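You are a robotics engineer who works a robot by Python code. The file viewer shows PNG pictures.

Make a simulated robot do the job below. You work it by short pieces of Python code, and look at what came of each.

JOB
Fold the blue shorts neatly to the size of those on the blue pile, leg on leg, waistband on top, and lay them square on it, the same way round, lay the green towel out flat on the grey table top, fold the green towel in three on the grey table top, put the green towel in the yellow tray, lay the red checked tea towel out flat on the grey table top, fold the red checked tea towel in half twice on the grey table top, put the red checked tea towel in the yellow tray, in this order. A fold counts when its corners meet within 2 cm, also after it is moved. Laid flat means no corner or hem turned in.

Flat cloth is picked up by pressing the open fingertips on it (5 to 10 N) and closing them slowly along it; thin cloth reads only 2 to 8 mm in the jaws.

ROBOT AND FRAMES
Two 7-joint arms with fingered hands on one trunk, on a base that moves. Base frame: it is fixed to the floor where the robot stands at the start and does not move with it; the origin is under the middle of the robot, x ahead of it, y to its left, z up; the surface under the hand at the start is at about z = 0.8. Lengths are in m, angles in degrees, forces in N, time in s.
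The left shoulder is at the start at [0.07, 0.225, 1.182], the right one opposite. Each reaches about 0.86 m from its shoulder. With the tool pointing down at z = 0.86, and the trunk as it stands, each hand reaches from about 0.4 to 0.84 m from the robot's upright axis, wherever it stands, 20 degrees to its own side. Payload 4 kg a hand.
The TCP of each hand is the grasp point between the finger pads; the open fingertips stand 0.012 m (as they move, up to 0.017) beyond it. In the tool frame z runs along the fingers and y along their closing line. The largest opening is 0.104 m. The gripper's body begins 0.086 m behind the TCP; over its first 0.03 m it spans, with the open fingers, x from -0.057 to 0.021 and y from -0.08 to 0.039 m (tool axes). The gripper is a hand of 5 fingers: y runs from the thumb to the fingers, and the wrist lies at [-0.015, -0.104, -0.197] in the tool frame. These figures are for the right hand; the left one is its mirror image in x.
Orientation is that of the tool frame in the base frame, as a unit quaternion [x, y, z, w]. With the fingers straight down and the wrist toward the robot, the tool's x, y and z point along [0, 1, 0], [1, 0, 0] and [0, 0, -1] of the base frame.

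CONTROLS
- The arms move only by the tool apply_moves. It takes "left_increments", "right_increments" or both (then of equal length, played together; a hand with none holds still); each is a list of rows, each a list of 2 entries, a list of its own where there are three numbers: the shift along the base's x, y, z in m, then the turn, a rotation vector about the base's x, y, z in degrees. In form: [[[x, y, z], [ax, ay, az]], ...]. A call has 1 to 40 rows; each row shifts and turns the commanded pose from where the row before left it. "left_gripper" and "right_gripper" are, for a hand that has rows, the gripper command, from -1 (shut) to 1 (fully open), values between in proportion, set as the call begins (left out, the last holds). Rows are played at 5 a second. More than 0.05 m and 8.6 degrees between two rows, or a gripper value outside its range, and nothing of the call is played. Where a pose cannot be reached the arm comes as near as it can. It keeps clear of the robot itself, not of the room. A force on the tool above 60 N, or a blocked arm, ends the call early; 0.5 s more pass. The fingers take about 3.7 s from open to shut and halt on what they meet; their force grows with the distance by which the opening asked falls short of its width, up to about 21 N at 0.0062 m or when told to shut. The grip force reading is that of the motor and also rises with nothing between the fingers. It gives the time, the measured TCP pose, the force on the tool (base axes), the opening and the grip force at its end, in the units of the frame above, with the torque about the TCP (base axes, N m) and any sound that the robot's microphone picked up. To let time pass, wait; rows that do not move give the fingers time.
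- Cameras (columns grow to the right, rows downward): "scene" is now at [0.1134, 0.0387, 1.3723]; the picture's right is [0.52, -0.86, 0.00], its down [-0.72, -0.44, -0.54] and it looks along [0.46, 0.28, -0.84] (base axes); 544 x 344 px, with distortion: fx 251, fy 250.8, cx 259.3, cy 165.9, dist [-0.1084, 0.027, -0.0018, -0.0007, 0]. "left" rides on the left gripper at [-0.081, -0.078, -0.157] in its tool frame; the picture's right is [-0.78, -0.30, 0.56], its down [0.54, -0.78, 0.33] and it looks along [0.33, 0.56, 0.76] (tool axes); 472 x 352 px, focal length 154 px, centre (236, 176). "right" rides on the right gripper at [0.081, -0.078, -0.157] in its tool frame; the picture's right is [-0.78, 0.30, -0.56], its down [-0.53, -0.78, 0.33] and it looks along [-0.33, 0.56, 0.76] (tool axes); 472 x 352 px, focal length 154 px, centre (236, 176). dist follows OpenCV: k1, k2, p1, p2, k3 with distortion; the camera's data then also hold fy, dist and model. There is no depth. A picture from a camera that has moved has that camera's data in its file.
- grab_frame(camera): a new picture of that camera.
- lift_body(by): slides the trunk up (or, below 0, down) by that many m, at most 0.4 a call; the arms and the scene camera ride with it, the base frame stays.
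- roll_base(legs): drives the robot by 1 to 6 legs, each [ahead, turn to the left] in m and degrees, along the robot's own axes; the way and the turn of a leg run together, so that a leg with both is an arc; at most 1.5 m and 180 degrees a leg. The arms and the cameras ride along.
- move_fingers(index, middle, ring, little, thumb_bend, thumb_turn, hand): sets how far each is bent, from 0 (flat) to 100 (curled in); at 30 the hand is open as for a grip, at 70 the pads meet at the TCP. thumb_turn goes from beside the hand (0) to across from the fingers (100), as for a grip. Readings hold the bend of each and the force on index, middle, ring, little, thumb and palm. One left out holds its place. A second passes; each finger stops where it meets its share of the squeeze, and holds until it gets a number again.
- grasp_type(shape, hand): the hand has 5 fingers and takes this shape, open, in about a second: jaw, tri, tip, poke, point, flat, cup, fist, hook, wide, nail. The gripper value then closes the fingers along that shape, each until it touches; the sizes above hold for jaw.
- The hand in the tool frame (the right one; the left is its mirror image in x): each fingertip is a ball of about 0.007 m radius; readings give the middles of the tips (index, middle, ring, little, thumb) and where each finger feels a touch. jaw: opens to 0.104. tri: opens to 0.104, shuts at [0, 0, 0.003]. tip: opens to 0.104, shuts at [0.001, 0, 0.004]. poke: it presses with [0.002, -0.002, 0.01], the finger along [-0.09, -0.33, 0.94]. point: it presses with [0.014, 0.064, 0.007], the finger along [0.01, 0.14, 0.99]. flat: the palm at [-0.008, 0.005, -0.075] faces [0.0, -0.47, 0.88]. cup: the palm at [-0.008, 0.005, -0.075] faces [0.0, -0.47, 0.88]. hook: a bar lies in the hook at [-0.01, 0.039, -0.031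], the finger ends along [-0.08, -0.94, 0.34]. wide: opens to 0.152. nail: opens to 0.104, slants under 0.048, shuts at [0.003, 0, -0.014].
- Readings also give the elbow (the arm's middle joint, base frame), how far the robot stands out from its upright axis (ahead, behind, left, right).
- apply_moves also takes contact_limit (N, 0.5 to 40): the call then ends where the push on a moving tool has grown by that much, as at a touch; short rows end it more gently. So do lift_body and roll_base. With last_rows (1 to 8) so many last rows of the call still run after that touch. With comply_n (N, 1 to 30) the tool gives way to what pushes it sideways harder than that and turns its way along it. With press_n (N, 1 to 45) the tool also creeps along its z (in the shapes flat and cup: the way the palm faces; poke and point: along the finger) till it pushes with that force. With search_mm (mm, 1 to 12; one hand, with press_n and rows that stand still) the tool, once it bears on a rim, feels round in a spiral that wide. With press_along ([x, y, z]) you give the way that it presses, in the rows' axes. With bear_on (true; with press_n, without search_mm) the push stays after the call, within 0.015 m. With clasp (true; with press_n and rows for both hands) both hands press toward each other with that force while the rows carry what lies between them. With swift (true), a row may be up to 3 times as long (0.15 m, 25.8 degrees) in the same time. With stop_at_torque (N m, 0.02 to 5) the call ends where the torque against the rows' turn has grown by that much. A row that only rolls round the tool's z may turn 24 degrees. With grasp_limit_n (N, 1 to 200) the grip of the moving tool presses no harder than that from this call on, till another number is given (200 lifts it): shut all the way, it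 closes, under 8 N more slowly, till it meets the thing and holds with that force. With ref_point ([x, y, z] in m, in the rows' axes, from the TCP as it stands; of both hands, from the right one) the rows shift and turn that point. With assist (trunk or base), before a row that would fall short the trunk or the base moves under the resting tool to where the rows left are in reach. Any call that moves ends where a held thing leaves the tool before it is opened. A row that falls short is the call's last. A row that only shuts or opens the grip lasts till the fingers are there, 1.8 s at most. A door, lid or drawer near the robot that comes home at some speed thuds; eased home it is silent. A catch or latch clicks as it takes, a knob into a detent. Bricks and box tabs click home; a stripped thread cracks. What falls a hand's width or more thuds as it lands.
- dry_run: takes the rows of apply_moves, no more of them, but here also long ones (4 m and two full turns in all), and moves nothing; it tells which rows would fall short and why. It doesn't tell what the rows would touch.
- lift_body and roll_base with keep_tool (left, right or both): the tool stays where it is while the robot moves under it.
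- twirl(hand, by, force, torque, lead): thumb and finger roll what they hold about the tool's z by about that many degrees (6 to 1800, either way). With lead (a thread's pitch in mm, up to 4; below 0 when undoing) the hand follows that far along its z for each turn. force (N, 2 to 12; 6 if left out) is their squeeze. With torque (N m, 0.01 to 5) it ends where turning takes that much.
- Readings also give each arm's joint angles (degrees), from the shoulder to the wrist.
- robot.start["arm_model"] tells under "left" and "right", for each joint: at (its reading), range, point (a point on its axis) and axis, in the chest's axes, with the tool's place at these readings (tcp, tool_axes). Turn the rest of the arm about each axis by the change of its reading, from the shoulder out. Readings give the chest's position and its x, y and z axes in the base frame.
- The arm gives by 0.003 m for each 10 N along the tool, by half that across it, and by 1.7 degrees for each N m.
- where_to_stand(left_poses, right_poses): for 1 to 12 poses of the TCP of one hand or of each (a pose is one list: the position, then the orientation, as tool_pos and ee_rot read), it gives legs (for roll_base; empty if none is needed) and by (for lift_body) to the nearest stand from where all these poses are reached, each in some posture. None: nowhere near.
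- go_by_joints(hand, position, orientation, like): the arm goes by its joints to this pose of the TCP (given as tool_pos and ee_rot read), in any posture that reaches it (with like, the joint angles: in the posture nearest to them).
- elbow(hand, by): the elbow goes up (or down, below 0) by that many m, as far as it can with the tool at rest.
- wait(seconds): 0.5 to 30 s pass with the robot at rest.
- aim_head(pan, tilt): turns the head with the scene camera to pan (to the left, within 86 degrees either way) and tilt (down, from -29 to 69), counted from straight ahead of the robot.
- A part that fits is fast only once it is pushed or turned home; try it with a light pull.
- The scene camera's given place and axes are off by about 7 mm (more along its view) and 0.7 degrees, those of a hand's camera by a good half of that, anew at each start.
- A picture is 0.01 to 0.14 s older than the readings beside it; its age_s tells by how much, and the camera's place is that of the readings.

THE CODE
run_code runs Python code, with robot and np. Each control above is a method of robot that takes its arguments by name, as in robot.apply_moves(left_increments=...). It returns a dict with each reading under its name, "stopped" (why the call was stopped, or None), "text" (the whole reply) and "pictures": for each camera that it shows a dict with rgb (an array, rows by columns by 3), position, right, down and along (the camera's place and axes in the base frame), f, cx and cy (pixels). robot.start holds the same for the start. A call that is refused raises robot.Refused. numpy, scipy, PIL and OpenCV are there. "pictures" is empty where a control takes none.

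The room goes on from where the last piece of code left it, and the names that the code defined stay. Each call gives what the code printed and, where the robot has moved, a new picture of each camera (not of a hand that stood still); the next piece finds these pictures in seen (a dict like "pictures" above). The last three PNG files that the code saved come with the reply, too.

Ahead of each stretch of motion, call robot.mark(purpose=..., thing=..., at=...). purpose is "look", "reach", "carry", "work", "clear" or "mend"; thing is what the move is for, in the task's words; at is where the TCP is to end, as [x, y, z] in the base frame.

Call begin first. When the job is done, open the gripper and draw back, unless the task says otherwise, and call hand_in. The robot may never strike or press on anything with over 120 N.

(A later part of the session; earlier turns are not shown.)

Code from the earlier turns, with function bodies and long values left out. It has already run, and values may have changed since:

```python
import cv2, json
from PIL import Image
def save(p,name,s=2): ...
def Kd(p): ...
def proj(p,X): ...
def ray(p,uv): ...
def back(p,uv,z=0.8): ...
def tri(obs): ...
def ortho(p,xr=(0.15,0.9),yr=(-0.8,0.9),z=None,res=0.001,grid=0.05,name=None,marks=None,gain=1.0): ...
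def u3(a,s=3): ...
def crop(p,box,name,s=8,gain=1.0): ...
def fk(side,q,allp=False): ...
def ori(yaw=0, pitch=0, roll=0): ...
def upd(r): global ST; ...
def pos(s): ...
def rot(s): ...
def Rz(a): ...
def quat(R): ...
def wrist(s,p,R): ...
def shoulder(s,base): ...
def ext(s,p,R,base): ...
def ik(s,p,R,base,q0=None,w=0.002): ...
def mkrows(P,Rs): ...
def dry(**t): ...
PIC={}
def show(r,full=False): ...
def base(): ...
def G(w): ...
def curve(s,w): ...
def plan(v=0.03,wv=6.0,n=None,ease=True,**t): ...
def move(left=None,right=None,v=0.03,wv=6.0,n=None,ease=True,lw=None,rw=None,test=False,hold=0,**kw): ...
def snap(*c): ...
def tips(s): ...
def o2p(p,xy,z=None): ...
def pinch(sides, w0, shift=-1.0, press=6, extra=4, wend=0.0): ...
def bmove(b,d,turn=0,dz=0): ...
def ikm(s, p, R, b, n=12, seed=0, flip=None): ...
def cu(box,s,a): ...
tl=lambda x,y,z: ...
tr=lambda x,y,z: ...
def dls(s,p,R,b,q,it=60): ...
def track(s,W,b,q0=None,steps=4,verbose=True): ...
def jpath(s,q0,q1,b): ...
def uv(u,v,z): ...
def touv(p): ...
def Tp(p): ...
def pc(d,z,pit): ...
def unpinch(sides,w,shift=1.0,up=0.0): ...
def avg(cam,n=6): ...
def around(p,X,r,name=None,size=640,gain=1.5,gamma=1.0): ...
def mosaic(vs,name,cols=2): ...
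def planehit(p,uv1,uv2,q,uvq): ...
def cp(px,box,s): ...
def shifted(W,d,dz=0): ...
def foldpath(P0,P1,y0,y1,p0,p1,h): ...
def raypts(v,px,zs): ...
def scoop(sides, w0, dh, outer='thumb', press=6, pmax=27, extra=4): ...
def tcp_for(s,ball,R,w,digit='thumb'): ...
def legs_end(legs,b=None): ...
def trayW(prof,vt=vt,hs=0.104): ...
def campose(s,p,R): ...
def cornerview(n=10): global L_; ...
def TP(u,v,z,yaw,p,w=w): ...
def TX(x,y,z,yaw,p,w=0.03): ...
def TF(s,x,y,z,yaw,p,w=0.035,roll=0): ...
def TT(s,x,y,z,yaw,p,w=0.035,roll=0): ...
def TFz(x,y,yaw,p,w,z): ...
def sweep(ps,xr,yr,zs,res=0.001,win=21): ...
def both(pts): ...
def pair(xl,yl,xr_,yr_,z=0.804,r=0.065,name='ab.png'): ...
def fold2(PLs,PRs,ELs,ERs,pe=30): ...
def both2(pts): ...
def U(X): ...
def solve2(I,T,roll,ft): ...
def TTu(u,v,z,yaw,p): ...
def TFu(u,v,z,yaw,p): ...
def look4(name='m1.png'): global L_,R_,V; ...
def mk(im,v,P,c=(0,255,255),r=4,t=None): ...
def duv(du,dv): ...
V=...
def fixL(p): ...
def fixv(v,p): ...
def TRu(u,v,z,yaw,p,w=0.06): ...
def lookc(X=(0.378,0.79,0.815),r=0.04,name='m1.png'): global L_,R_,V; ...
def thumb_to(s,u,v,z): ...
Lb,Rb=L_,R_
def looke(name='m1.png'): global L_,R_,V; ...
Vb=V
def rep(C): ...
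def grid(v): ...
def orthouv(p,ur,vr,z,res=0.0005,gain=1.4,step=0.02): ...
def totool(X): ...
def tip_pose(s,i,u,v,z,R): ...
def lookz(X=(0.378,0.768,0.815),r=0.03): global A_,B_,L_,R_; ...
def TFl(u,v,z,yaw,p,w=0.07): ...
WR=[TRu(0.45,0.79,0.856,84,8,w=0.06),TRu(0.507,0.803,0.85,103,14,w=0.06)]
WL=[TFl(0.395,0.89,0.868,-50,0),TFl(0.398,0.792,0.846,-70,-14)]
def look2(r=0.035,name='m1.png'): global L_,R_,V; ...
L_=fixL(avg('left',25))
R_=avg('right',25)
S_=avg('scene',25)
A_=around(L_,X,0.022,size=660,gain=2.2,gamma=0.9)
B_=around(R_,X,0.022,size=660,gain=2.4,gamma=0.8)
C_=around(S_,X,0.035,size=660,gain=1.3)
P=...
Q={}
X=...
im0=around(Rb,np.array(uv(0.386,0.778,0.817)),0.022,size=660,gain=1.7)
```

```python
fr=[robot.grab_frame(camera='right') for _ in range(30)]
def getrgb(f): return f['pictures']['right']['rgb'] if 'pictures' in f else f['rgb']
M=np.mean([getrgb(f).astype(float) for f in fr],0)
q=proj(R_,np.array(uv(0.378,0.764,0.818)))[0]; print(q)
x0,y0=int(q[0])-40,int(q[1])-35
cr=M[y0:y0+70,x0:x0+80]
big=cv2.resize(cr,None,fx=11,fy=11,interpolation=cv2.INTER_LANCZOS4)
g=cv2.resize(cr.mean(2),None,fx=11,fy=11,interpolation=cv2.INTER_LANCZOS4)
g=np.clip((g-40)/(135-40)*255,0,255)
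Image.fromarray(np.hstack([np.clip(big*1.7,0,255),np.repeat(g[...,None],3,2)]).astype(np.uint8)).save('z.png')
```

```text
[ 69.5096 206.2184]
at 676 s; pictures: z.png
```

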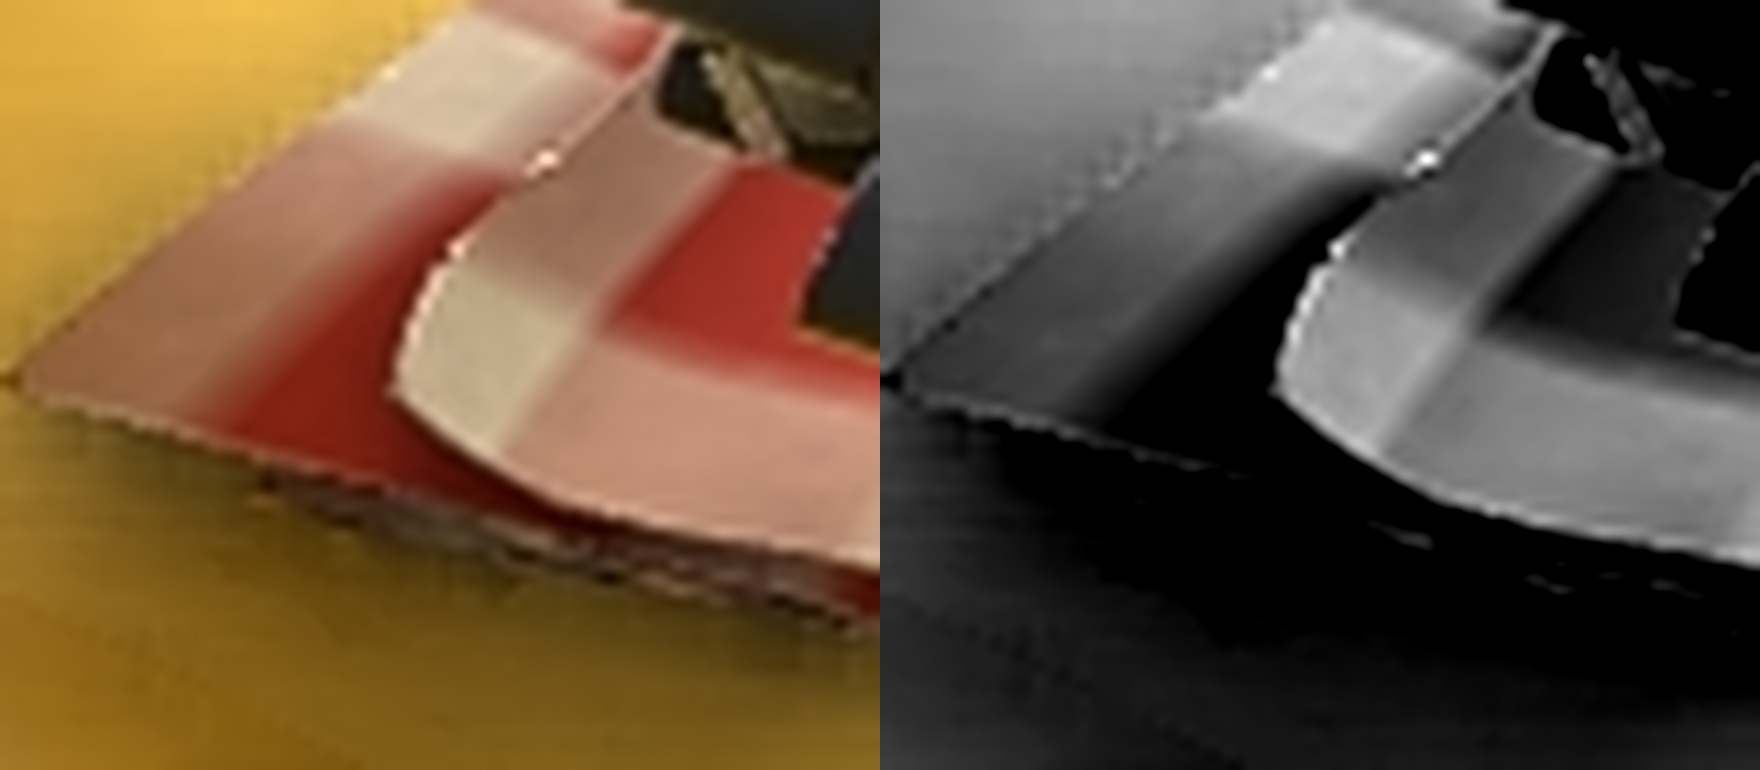

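```python
X=np.array(uv(0.378,0.770,0.815))
A2=around(L_,X,0.028,size=900,gain=2.0,gamma=0.9)
# align L to R on c's sharp tip and c's stripe
Xc_,e=tri([(A_,(590,420)),(B_,(22,235))]); c0,D0=ray(B_,(22,235)); Xr=c0+D0[0]*((Xc_-c0)@D0[0])
off=proj(A2,back(A_,[(590,420)],Xc_[2])[0])[0]-proj(A2,Xr)[0]; print(off)
im=A2['rgb'].copy(); imB=B_['rgb'].copy()
pts={'s3':(470,10),'s2':(400,72),'s1':(335,155),'s.5':(300,225),'tip':(283,298),'h.5':(335,375),'h1':(405,462),'h2':(520,535),'h3':(650,598)}
for k,p_ in pts.items():
    cv2.circle(imB,p_,3,(0,0,255),-1); cv2.putText(imB,k,(p_[0]+5,p_[1]),0,0.45,(0,0,255),1)
    for z in (0.810,0.814,0.818,0.822,0.826):
        q=proj(A2,back(B_,[p_],z)[0])[0]+off
        cv2.circle(im,(int(q[0]),int(q[1])),3,(0,0,255) if z!=0.818 else (0,160,0),-1)
        if z==0.826: cv2.putText(im,k,(int(q[0])+4,int(q[1])),0,0.45,(0,0,255),1)
Image.fromarray(np.hstack([im,cv2.resize(imB,(900,900))])).save('z.png')
```

```text
[-71.0512   7.39  ]
at 676 s; pictures: z.png
```

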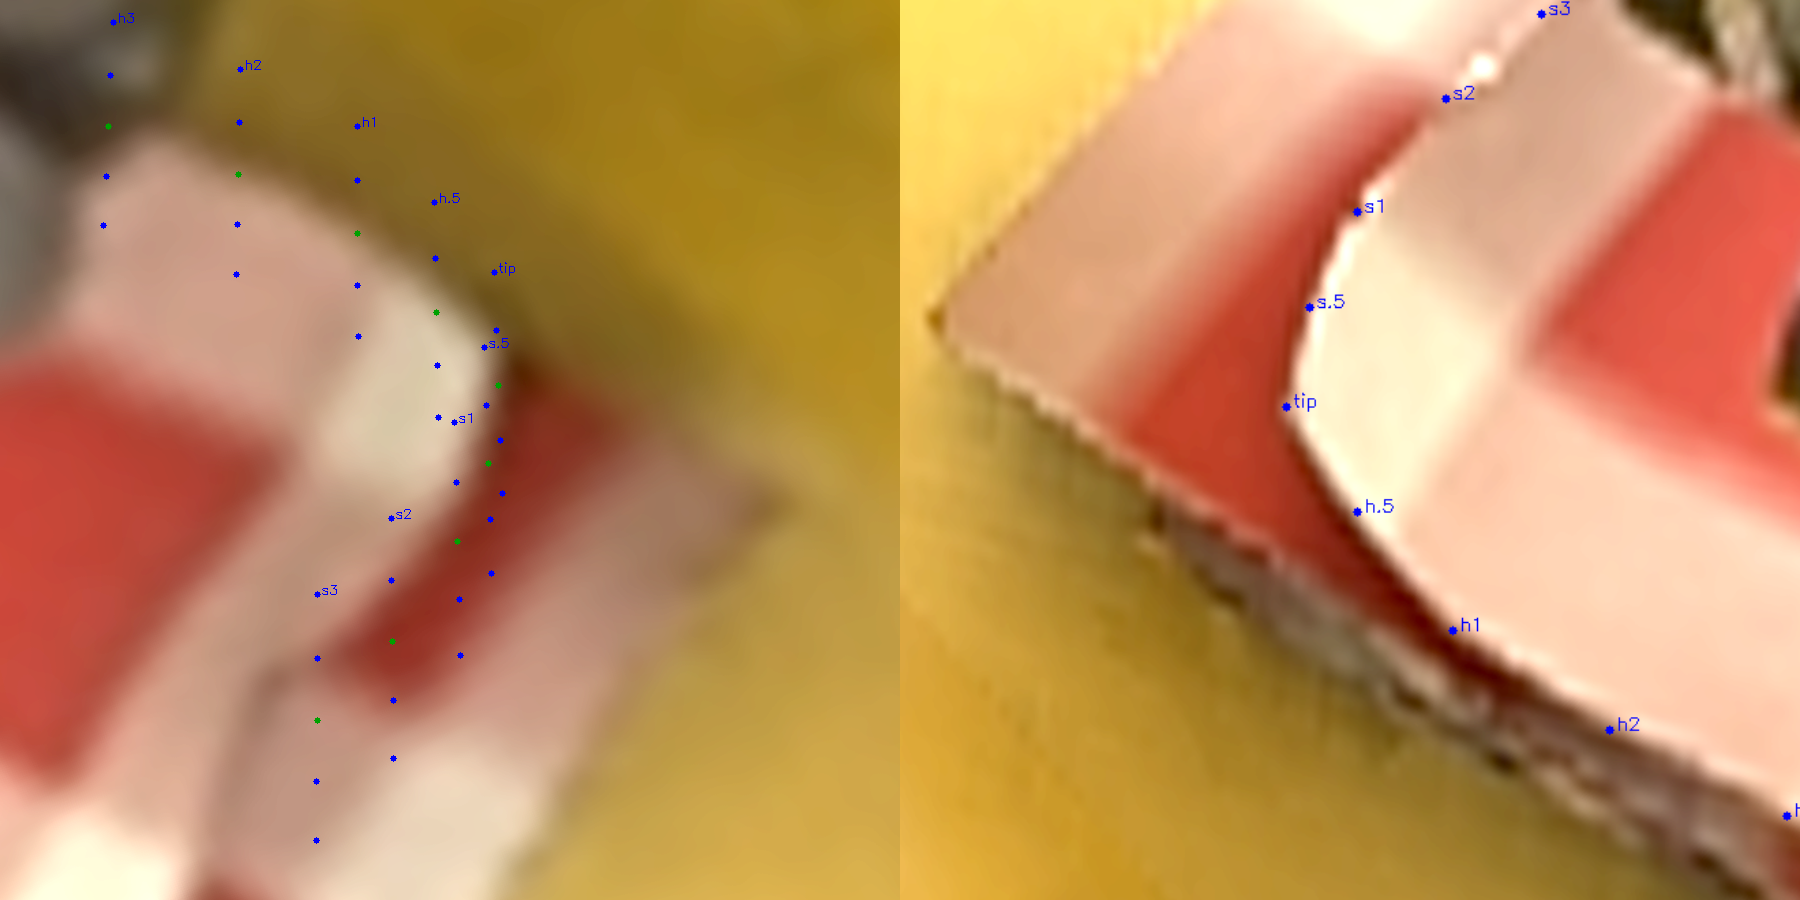

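```python
vq=V[3]
for nm,px,zs in [('inner bottom far',(405,365),(0.807,0.809)),('inner bottom mid',(290,495),(0.807,0.809)),('inner bottom near',(180,630),(0.807,0.809)),('inner apex',(418,315),(0.812,0.816)),('inner top',(300,350),(0.818,0.822)),('inner top near',(185,560),(0.814,0.818)),('outer bottom',(392,255),(0.807,0.81)),('outer apex',(405,200),(0.814,0.818)),('d hem top',(255,290),(0.822,0.826,0.83)),('d hem near',(125,560),(0.818,0.822))]:
    print('%-18s'%nm,[np.round(U(back(vq,[px],z)[0]),4) for z in zs])
S_=avg('scene',20)
v1=around(R_,np.array(uv(0.49,0.785,0.815)),0.055,size=800,gain=1.4); v2=around(S_,np.array(uv(0.49,0.785,0.815)),0.055,size=800,gain=1.3)
Image.fromarray(np.hstack([grid(v1),grid(v2)])).save('z.png')
```

```text
inner bottom far   [array([0.5121, 0.7869, 0.807 ]), array([0.5113, 0.7861, 0.809 ])]
inner bottom mid   [array([0.4882, 0.783 , 0.807 ]), array([0.4877, 0.7823, 0.809 ])]
inner bottom near  [array([0.4663, 0.7786, 0.807 ]), array([0.466 , 0.7779, 0.809 ])]
inner apex         [array([0.5166, 0.7893, 0.812 ]), array([0.5149, 0.7877, 0.816 ])]
inner top          [array([0.4994, 0.7933, 0.818 ]), array([0.498 , 0.7915, 0.822 ])]
inner top near     [array([0.4713, 0.7826, 0.814 ]), array([0.4705, 0.7812, 0.818 ])]
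outer bottom       [array([0.5228, 0.8008, 0.807 ]), array([0.5214, 0.7995, 0.81  ])]
outer apex         [array([0.527 , 0.8029, 0.814 ]), array([0.525, 0.801, 0.818])]
d hem top          [array([0.4996, 0.8019, 0.822 ]), array([0.4981, 0.7999, 0.826 ]), array([0.4967, 0.7979, 0.83  ])]
d hem near         [array([0.4653, 0.7859, 0.818 ]), array([0.4647, 0.7843, 0.822 ])]
at 676 s; pictures: z.png
```

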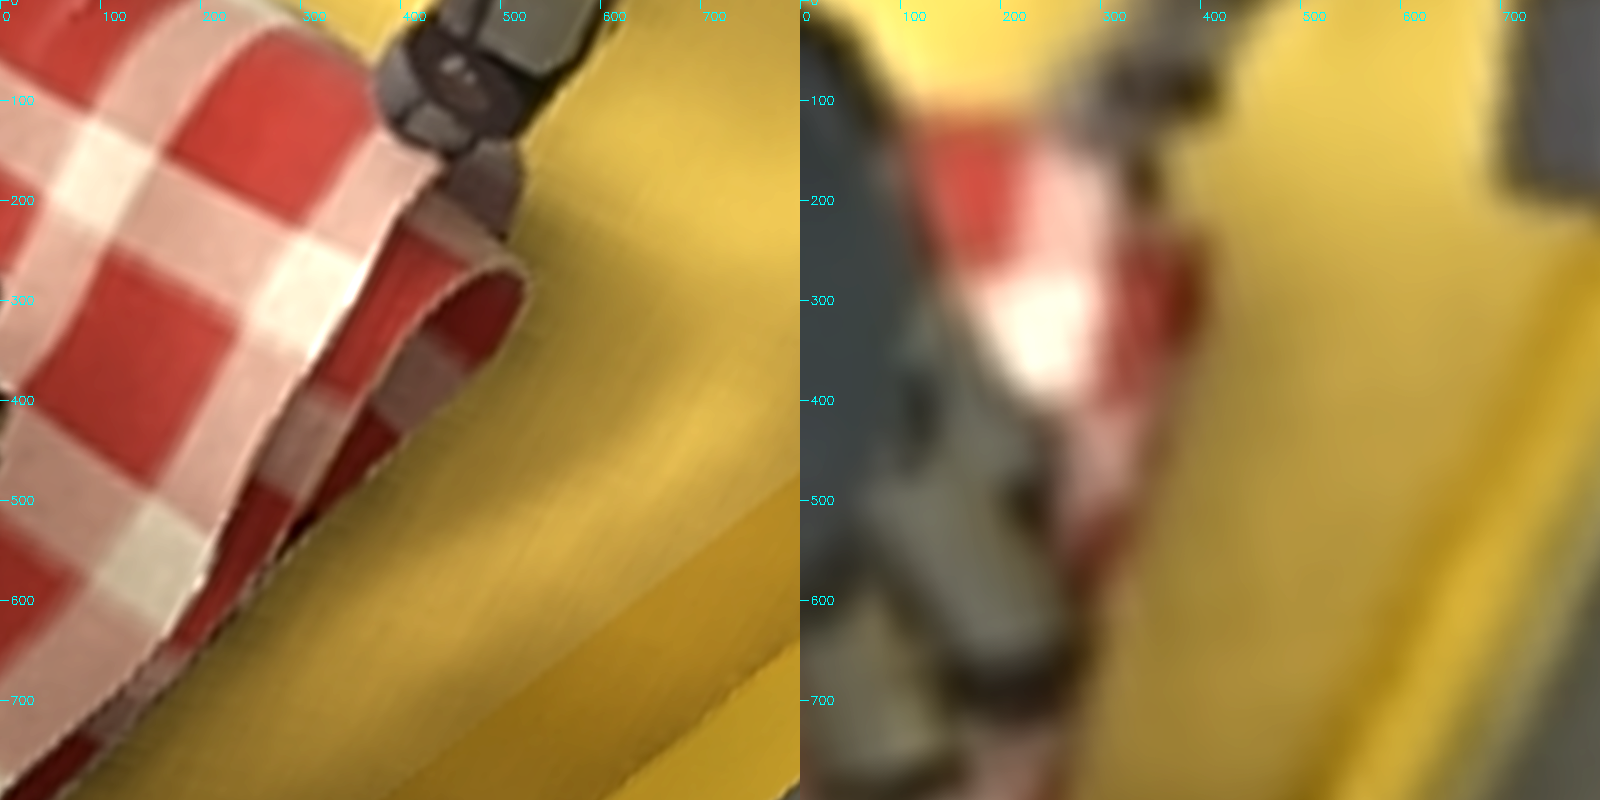

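```python
WR=[thumb_to('right',0.504,0.791,0.838),thumb_to('right',0.503,0.7915,0.8155)]
def tip_to(s,i,u,v,z): return (pos(s)+np.array(uv(u,v,z))-tips(s)[i],None)
WL=[tip_to('left',0,0.392,0.783,0.835),tip_to('left',0,0.392,0.782,0.822)]
move(right=WR,left=WL,n=7,test=True)
robot.mark(purpose='mend',thing='red checked tea towel',at=[float(x) for x in WR[-1][0]])
move(right=WR,left=WL,n=7)
r=show(robot.apply_moves(right_increments=[[[0,0,0],[0,0,0]]]*5,press_n=6,press_along=[0,0,-1]))
look2()
for s in ('left','right'): print([np.round(U(t),4) for t in tips(s)])
```

```text
7 rows: every row is in reach
t=677.2 stop=None base=[-0.0356, 0.5305, 42.0] chest z=1.290
 left p=[0.3023 0.8577 0.8353] F=[1.0, -0.1, 0.0] w=0.0689 g=0.0 ff=[0.2, 0.1, 0.0, 0.0, 0.1, 0.1] q=[ 54  19 -79  79  77 -69 -58] el=[0.001, 0.985, 1.106]
 right p=[0.4113 0.8746 0.8271] F=[0.6, 0.6, 0.1] w=0.0580 g=0.1 ff=[0.0, 0.0, 0.2, 0.0, 0.0, 0.0] q=[ 47  31 -76  76  85 -26 -36] el=[0.431, 0.44, 1.093]
 left joints allow a turn about the tool's z of: [100.0, -160.0] | right joints allow a turn about the tool's z of: [0.0, -90.0]
t=678.7 stop=None base=[-0.0356, 0.5305, 42.0] chest z=1.290
 left p=[0.302  0.8574 0.8355] F=[1.1, 0.0, 0.5] w=0.0689 g=0.1 ff=[0.1, 0.1, 0.1, 0.0, 0.0, 0.0] q=[ 54  19 -79  79  77 -69 -58] el=[0.001, 0.985, 1.106]
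 right p=[0.4115 0.8747 0.8264] F=[0.2, -0.2, 6.4] w=0.0603 g=0.0 ff=[0.1, 0.1, 0.0, 0.0, 0.0, 0.0] q=[ 47  30 -76  76  85 -26 -36] el=[0.43, 0.441, 1.093]
 right joints allow a turn about the tool's z of: [0.0, -90.0]
[array([0.3912, 0.7824, 0.822 ]), array([0.4084, 0.7865, 0.8211]), array([0.4252, 0.7896, 0.8242]), array([0.4405, 0.7887, 0.8374]), array([0.3776, 0.8643, 0.843 ])]
[array([0.4876, 0.8644, 0.8321]), array([0.5052, 0.8664, 0.8315]), array([0.5219, 0.8668, 0.8345]), array([0.5366, 0.869 , 0.848 ]), array([0.5032, 0.7914, 0.8146])]
at 679 s; pictures: scene, right, left, m1.png
```

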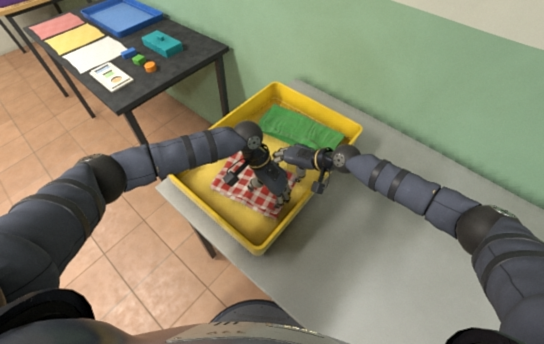

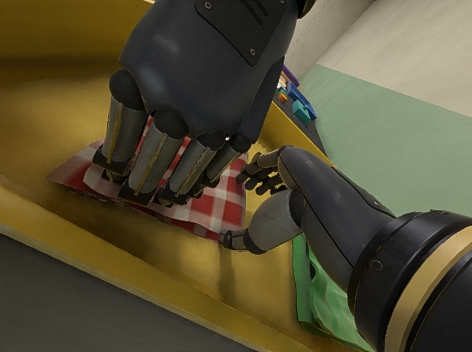

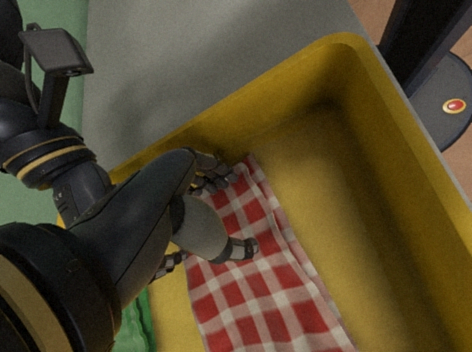

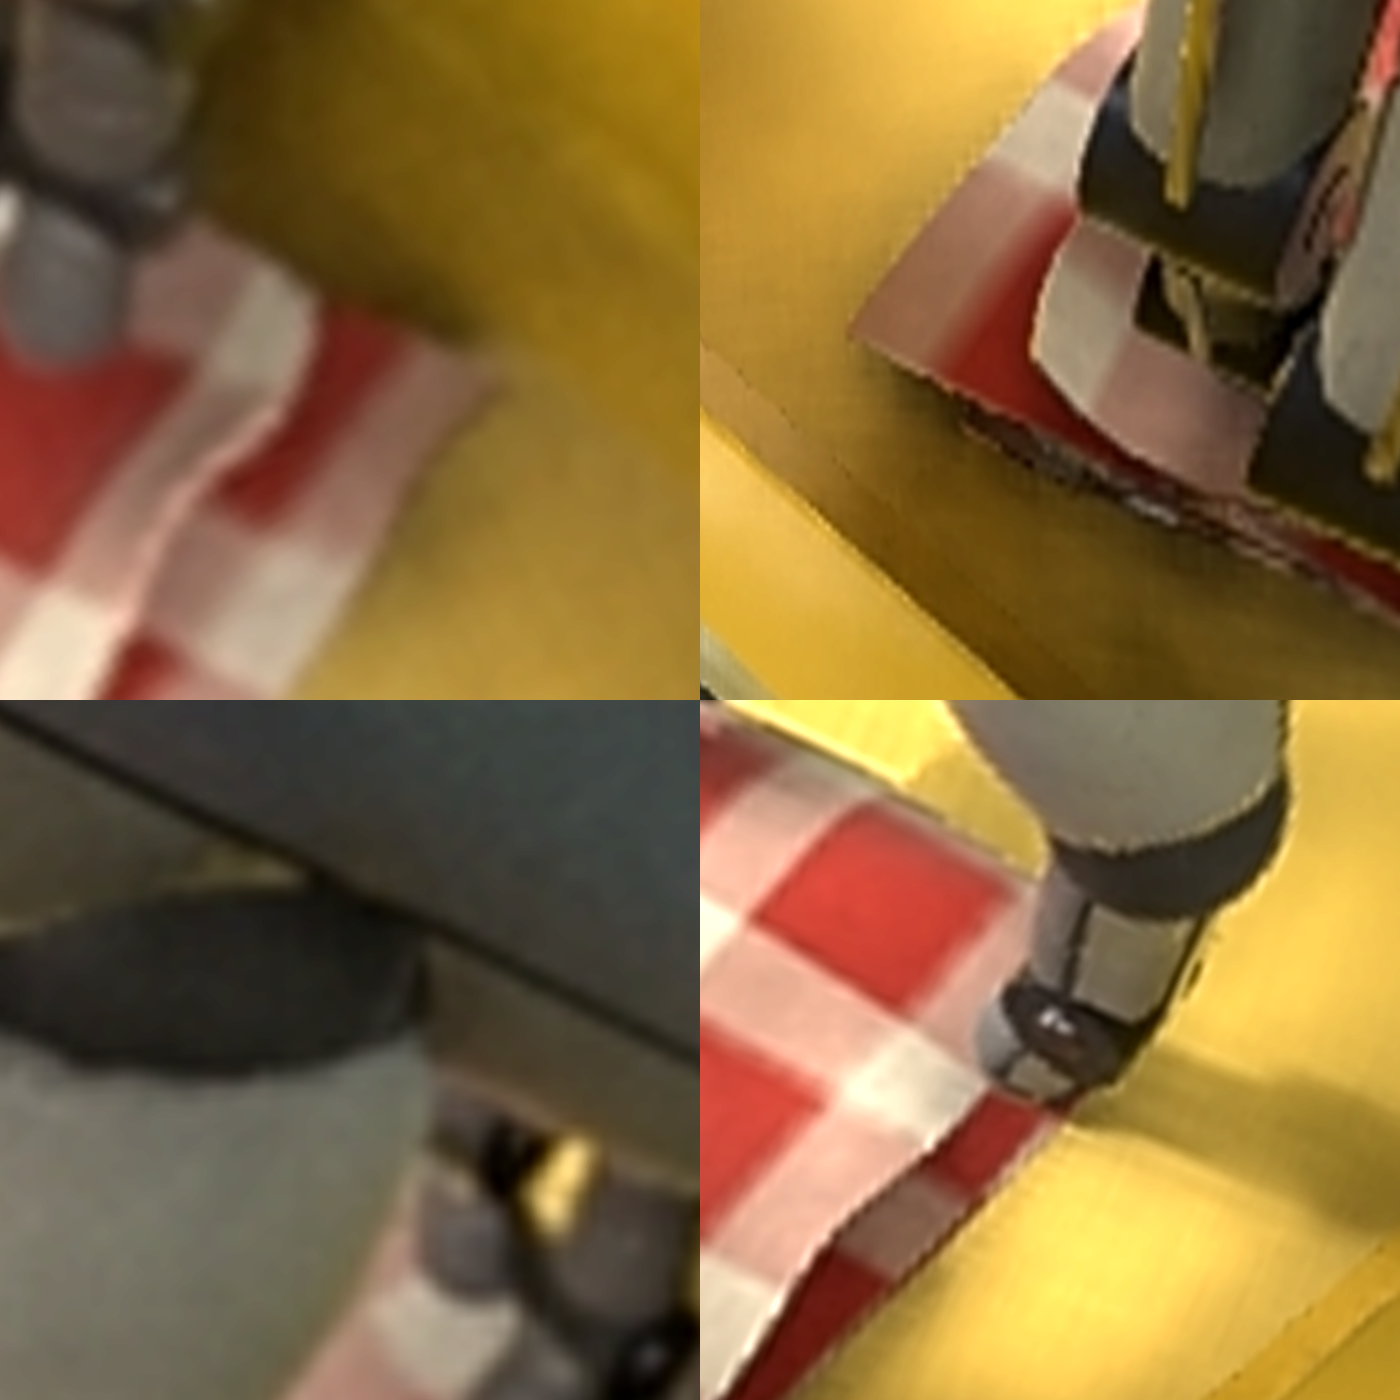

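```python
Vb=V
d=duv(-0.96,-0.28); d/=np.linalg.norm(d)
robot.mark(purpose='mend',thing='red checked tea towel',at=[float(x) for x in pos('left')+d*0.009-np.array([0,0,0.005])])
r=show(robot.apply_moves(left_increments=[[[0,0,-0.002],[0,0,0]]]*2+[[[0,0,0],[0,0,0]]]*2+[[list(d*0.0018),[0,0,0]]]*5+[[[0,0,0],[0,0,0]]],press_n=1.8,press_along=[0,0,-1]))
look2()
for s in ('left','right'): print([np.round(U(t),4) for t in tips(s)])
```

```text
t=680.9 stop=None base=[-0.0356, 0.5305, 42.0] chest z=1.290
 left p=[0.2936 0.8539 0.8313] F=[1.9, 0.8, 0.9] w=0.0689 g=0.0 ff=[0.1, 0.0, 0.0, 0.0, 0.1, 0.1] q=[ 53  20 -79  81  76 -68 -57] el=[-0.006, 0.987, 1.103]
 right p=[0.4114 0.8751 0.8264] F=[0.1, -0.2, 6.2] w=0.0603 g=0.0 ff=[0.0, 0.0, 0.1, 0.0, 0.0, 0.0] q=[ 47  30 -76  76  85 -26 -36] el=[0.43, 0.442, 1.093]
 left joints allow a turn about the tool's z of: [100.0, -160.0]
[array([0.3826, 0.7797, 0.8178]), array([0.3997, 0.7839, 0.817 ]), array([0.4165, 0.7869, 0.8201]), array([0.4318, 0.786 , 0.8333]), array([0.3689, 0.8617, 0.8388])]
[array([0.4876, 0.8648, 0.8321]), array([0.5052, 0.8669, 0.8315]), array([0.5219, 0.8672, 0.8345]), array([0.5365, 0.8694, 0.848 ]), array([0.5032, 0.7918, 0.8146])]
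at 681 s; pictures: scene, left, m1.png
```

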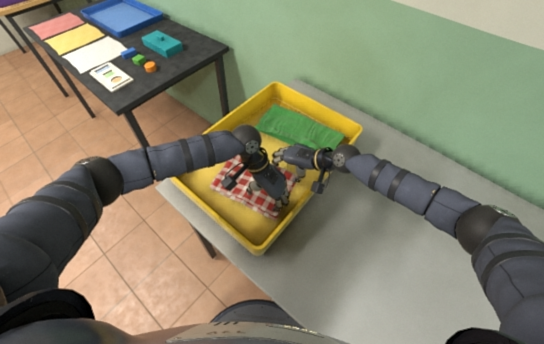

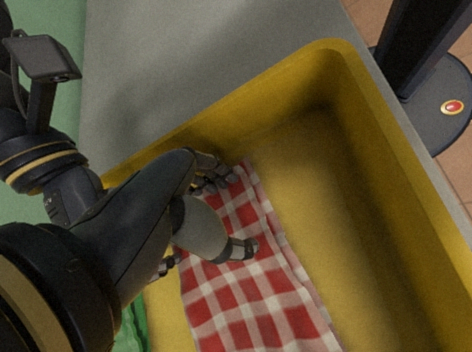

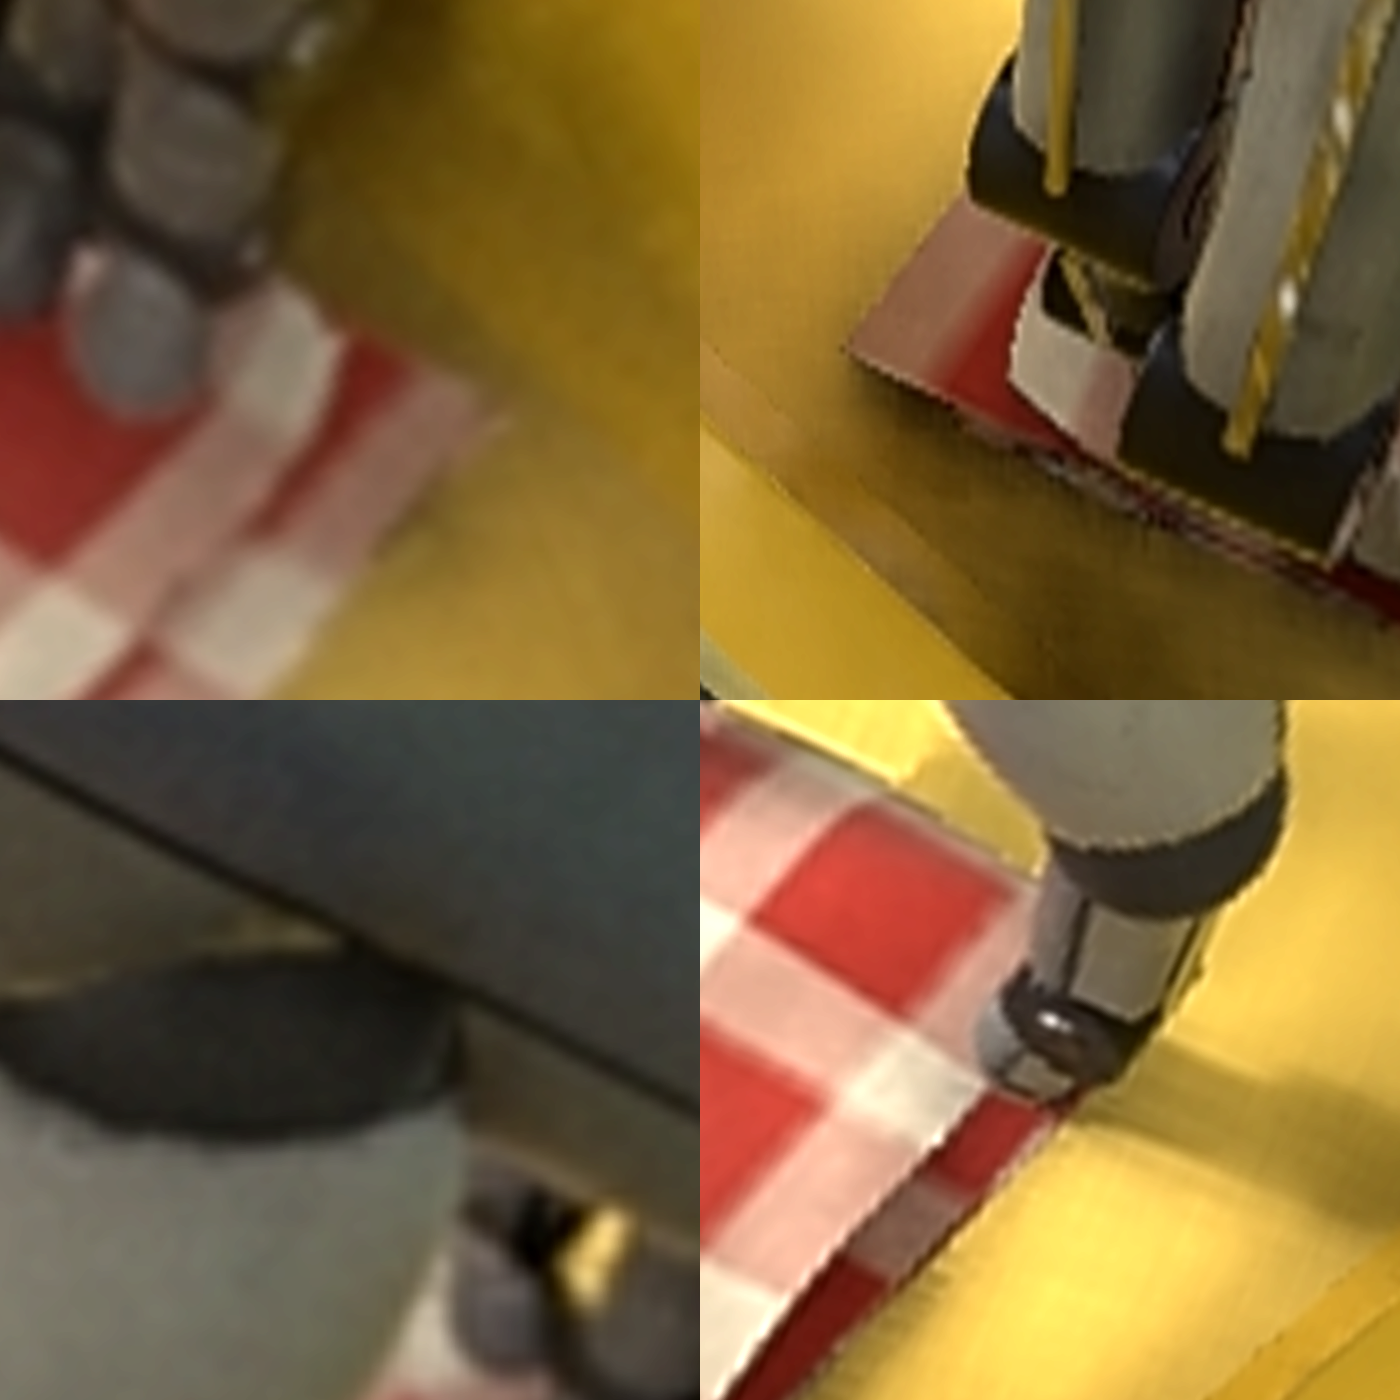

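```python
Vb=V
robot.mark(purpose='mend',thing='red checked tea towel',at=[float(x) for x in pos('left')+d*0.006])
r=show(robot.apply_moves(left_increments=[[[0,0,-0.001],[0,0,0]]]+[[[0,0,0],[0,0,0]]]*3+[[list(d*0.0015),[0,0,0]]]*4+[[[0,0,0],[0,0,0]]],press_n=3.5,press_along=[0,0,-1]))
look2()
for s in ('left','right'): print([np.round(U(t),4) for t in tips(s)])
```

```text
t=683.2 stop=None base=[-0.0356, 0.5305, 42.0] chest z=1.290
 left p=[0.2889 0.8514 0.83  ] F=[1.4, 2.0, 2.7] w=0.0692 g=0.1 ff=[0.0, 0.0, 0.0, 0.0, 0.0, 0.1] q=[ 53  21 -79  82  76 -68 -57] el=[-0.011, 0.988, 1.101]
 right p=[0.4112 0.8754 0.8262] F=[0.5, 0.6, 5.7] w=0.0593 g=0.1 ff=[0.0, 0.0, 0.0, 0.1, 0.0, 0.1] q=[ 47  30 -76  76  85 -26 -36] el=[0.43, 0.442, 1.093]
 left joints allow a turn about the tool's z of: [100.0, -160.0]
[array([0.3778, 0.7777, 0.8167]), array([0.3949, 0.7819, 0.8158]), array([0.4117, 0.785 , 0.8189]), array([0.427 , 0.7843, 0.8321]), array([0.3638, 0.8597, 0.8373])]
[array([0.4874, 0.8651, 0.8319]), array([0.505 , 0.8672, 0.8313]), array([0.5217, 0.8675, 0.8343]), array([0.5364, 0.8697, 0.8478]), array([0.503 , 0.7921, 0.8144])]
at 683 s; pictures: scene, left, m1.png
```

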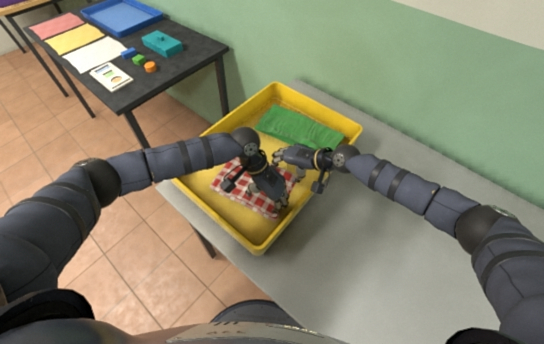

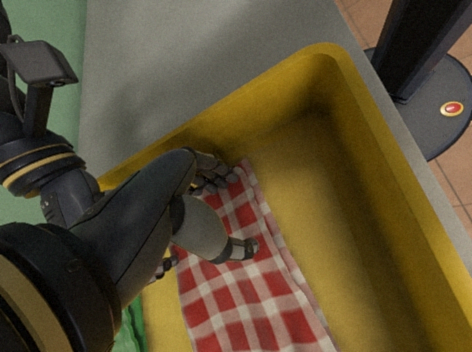

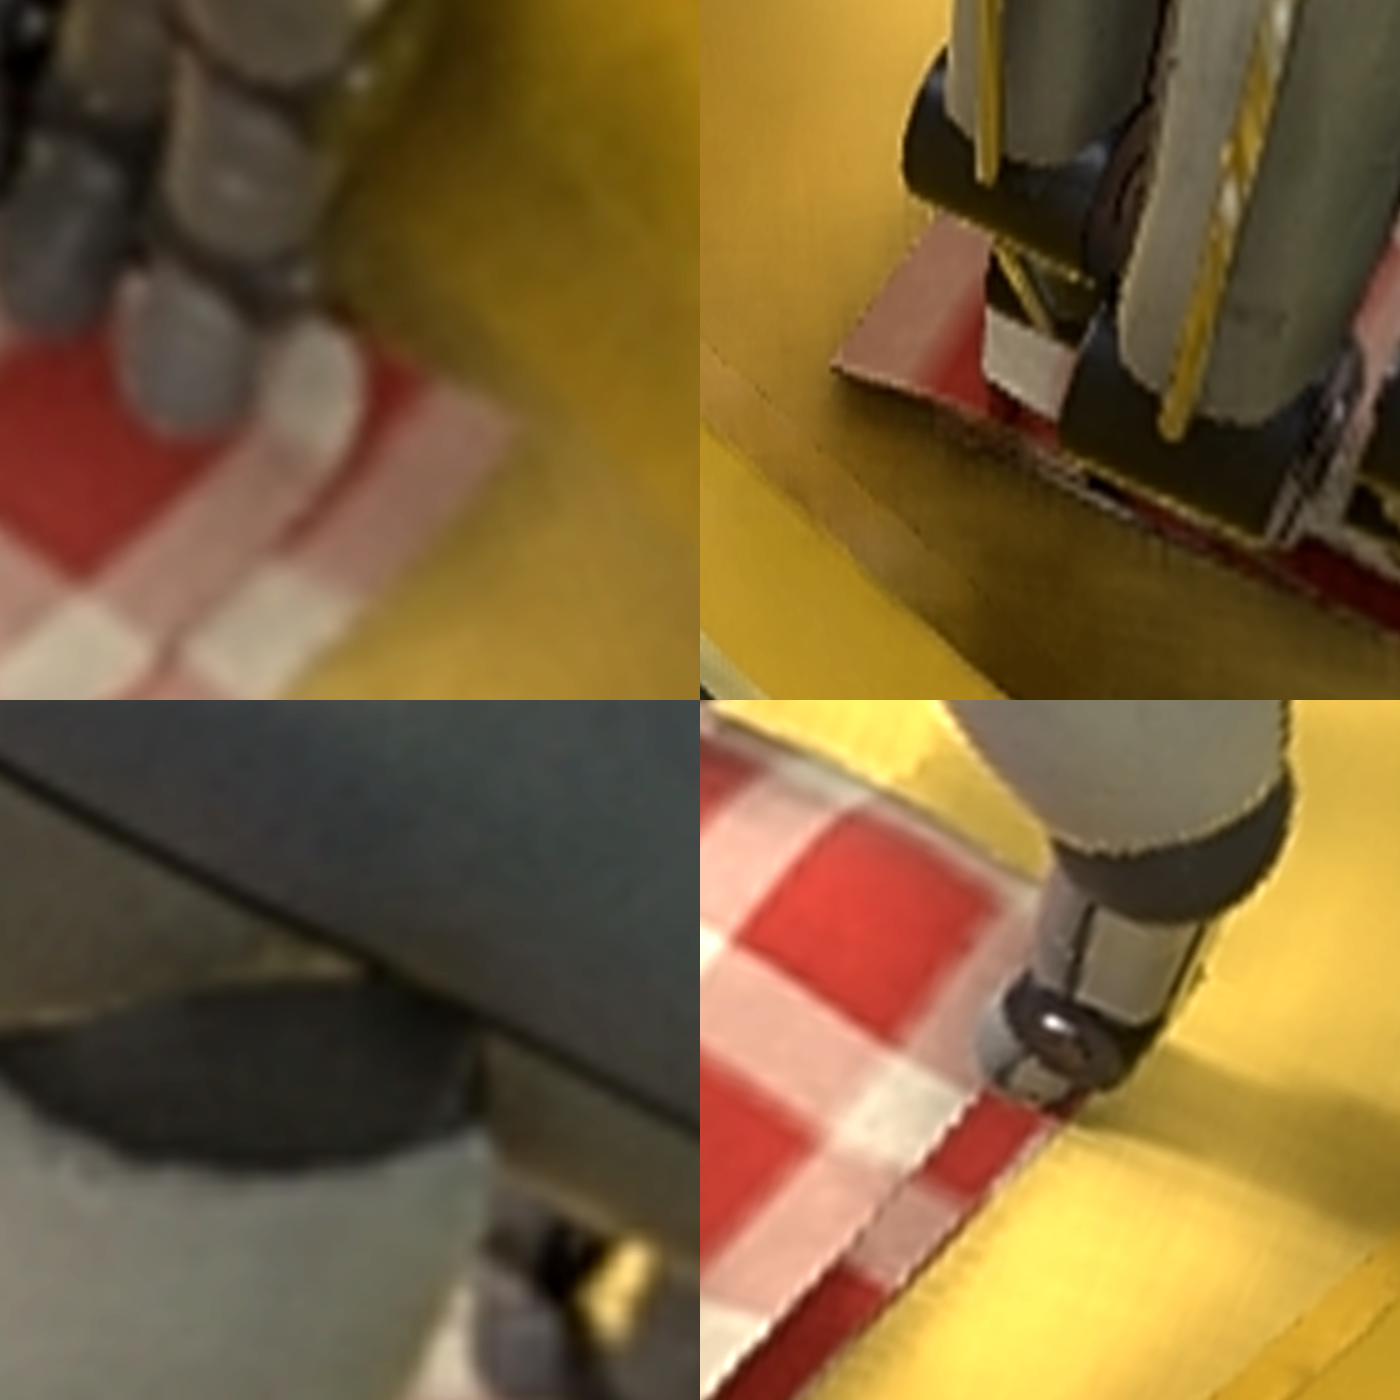

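```python
Vb=V
d=duv(-0.94,-0.34); d/=np.linalg.norm(d)
robot.mark(purpose='mend',thing='red checked tea towel',at=[float(x) for x in pos('left')+d*0.007])
r=show(robot.apply_moves(left_increments=[[list(d*0.00175),[0,0,0]]]*4+[[[0,0,0],[0,0,0]]],press_n=3,press_along=[0,0,-1]))
look2()
for s in ('left','right'): print([np.round(U(t),4) for t in tips(s)])
```

```text
t=684.7 stop=None base=[-0.0356, 0.5305, 42.0] chest z=1.290
 left p=[0.282  0.8482 0.8297] F=[1.4, 1.6, 1.9] w=0.0692 g=0.0 ff=[0.0, 0.1, 0.1, 0.0, 0.0, 0.1] q=[ 52  22 -79  84  75 -68 -56] el=[-0.016, 0.989, 1.1]
 right p=[0.411  0.8752 0.8259] F=[-0.3, 0.1, 5.0] w=0.0588 g=0.1 ff=[0.1, 0.1, 0.0, 0.1, 0.1, 0.0] q=[ 47  30 -76  76  85 -26 -36] el=[0.43, 0.442, 1.093]
 left joints allow a turn about the tool's z of: [100.0, -160.0]
[array([0.3705, 0.7752, 0.8164]), array([0.3876, 0.7794, 0.8155]), array([0.4045, 0.7825, 0.8186]), array([0.4198, 0.7817, 0.8318]), array([0.3567, 0.8572, 0.837 ])]
[array([0.4872, 0.8649, 0.8316]), array([0.5048, 0.867 , 0.831 ]), array([0.5215, 0.8673, 0.834 ]), array([0.5362, 0.8696, 0.8475]), array([0.5031, 0.793 , 0.815 ])]
at 685 s; pictures: scene, left, m1.png
```

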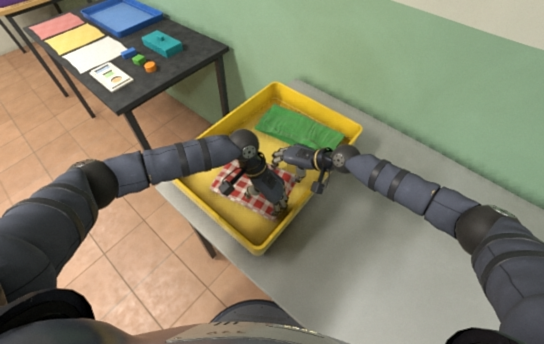

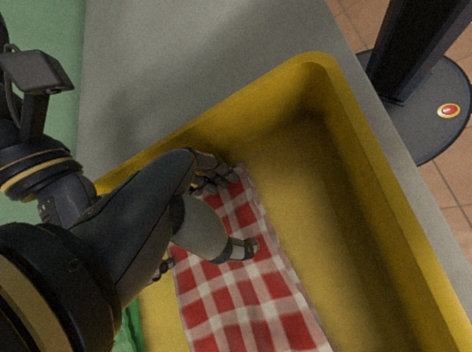

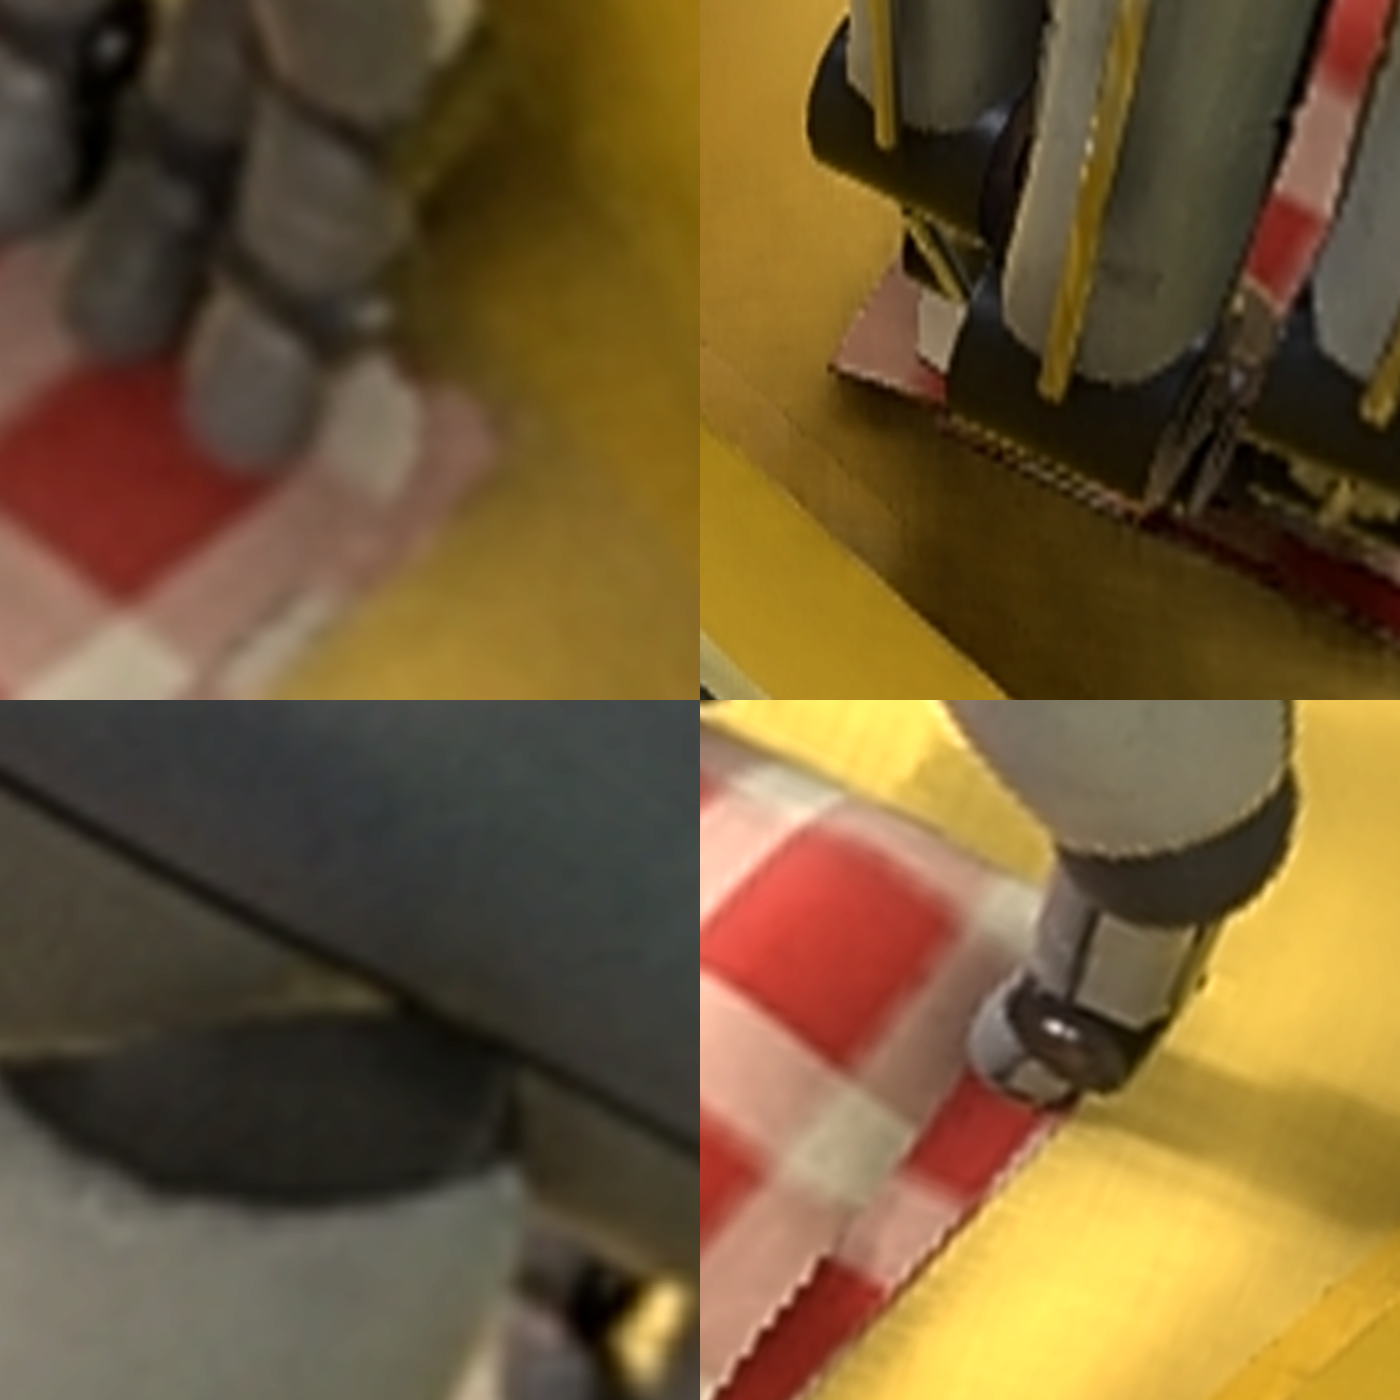

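```python
WR=[thumb_to('right',0.503,0.791,0.828),thumb_to('right',0.506,0.801,0.839),thumb_to('right',0.509,0.811,0.832),thumb_to('right',0.509,0.812,0.817)]
robot.mark(purpose='mend',thing='red checked tea towel',at=[float(x) for x in WR[-1][0]])
move(right=WR,v=0.009)
r=show(robot.apply_moves(right_increments=[[[0,0,0],[0,0,0]]]*4,press_n=4,press_along=[0,0,-1]))
look2()
for s in ('left','right'): print([np.round(U(t),4) for t in tips(s)])
```

```text
t=687.0 stop=None base=[-0.0356, 0.5305, 42.0] chest z=1.290
 left p=[0.2814 0.8477 0.8299] F=[1.0, 1.1, 2.5] w=0.0694 g=0.1 ff=[0.0, 0.0, 0.0, 0.1, 0.1, 0.0] q=[ 52  22 -79  84  75 -68 -56] el=[-0.016, 0.989, 1.1]
 right p=[0.4156 0.8943 0.8274] F=[-0.6, -0.3, 4.7] w=0.0595 g=0.0 ff=[0.0, 0.1, 0.1, 0.1, 0.0, 0.0] q=[ 48  27 -74  71  87 -28 -39] el=[0.425, 0.461, 1.09]
 right joints allow a turn about the tool's z of: [0.0, -70.0]
t=688.3 stop=None base=[-0.0356, 0.5305, 42.0] chest z=1.290
 left p=[0.2816 0.848  0.8297] F=[1.3, 1.5, 2.6] w=0.0694 g=0.0 ff=[0.1, 0.0, 0.1, 0.1, 0.0, 0.0] q=[ 52  22 -79  84  75 -68 -56] el=[-0.016, 0.989, 1.1]
 right p=[0.4153 0.8947 0.8274] F=[-0.4, -0.7, 4.5] w=0.0598 g=0.0 ff=[0.0, 0.0, 0.0, 0.0, 0.0, 0.0] q=[ 48  27 -74  71  86 -28 -39] el=[0.425, 0.461, 1.091]
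 right joints allow a turn about the tool's z of: [0.0, -70.0]
[array([0.3701, 0.7751, 0.8164]), array([0.3875, 0.7796, 0.8159]), array([0.4041, 0.7823, 0.8186]), array([0.4193, 0.7815, 0.8318]), array([0.3562, 0.8571, 0.837 ])]
[array([0.4935, 0.8839, 0.8331]), array([0.5111, 0.886 , 0.8325]), array([0.5278, 0.8863, 0.8355]), array([0.5424, 0.8885, 0.849 ]), array([0.509 , 0.8126, 0.8159])]
at 688 s; pictures: scene, right, m1.png
```

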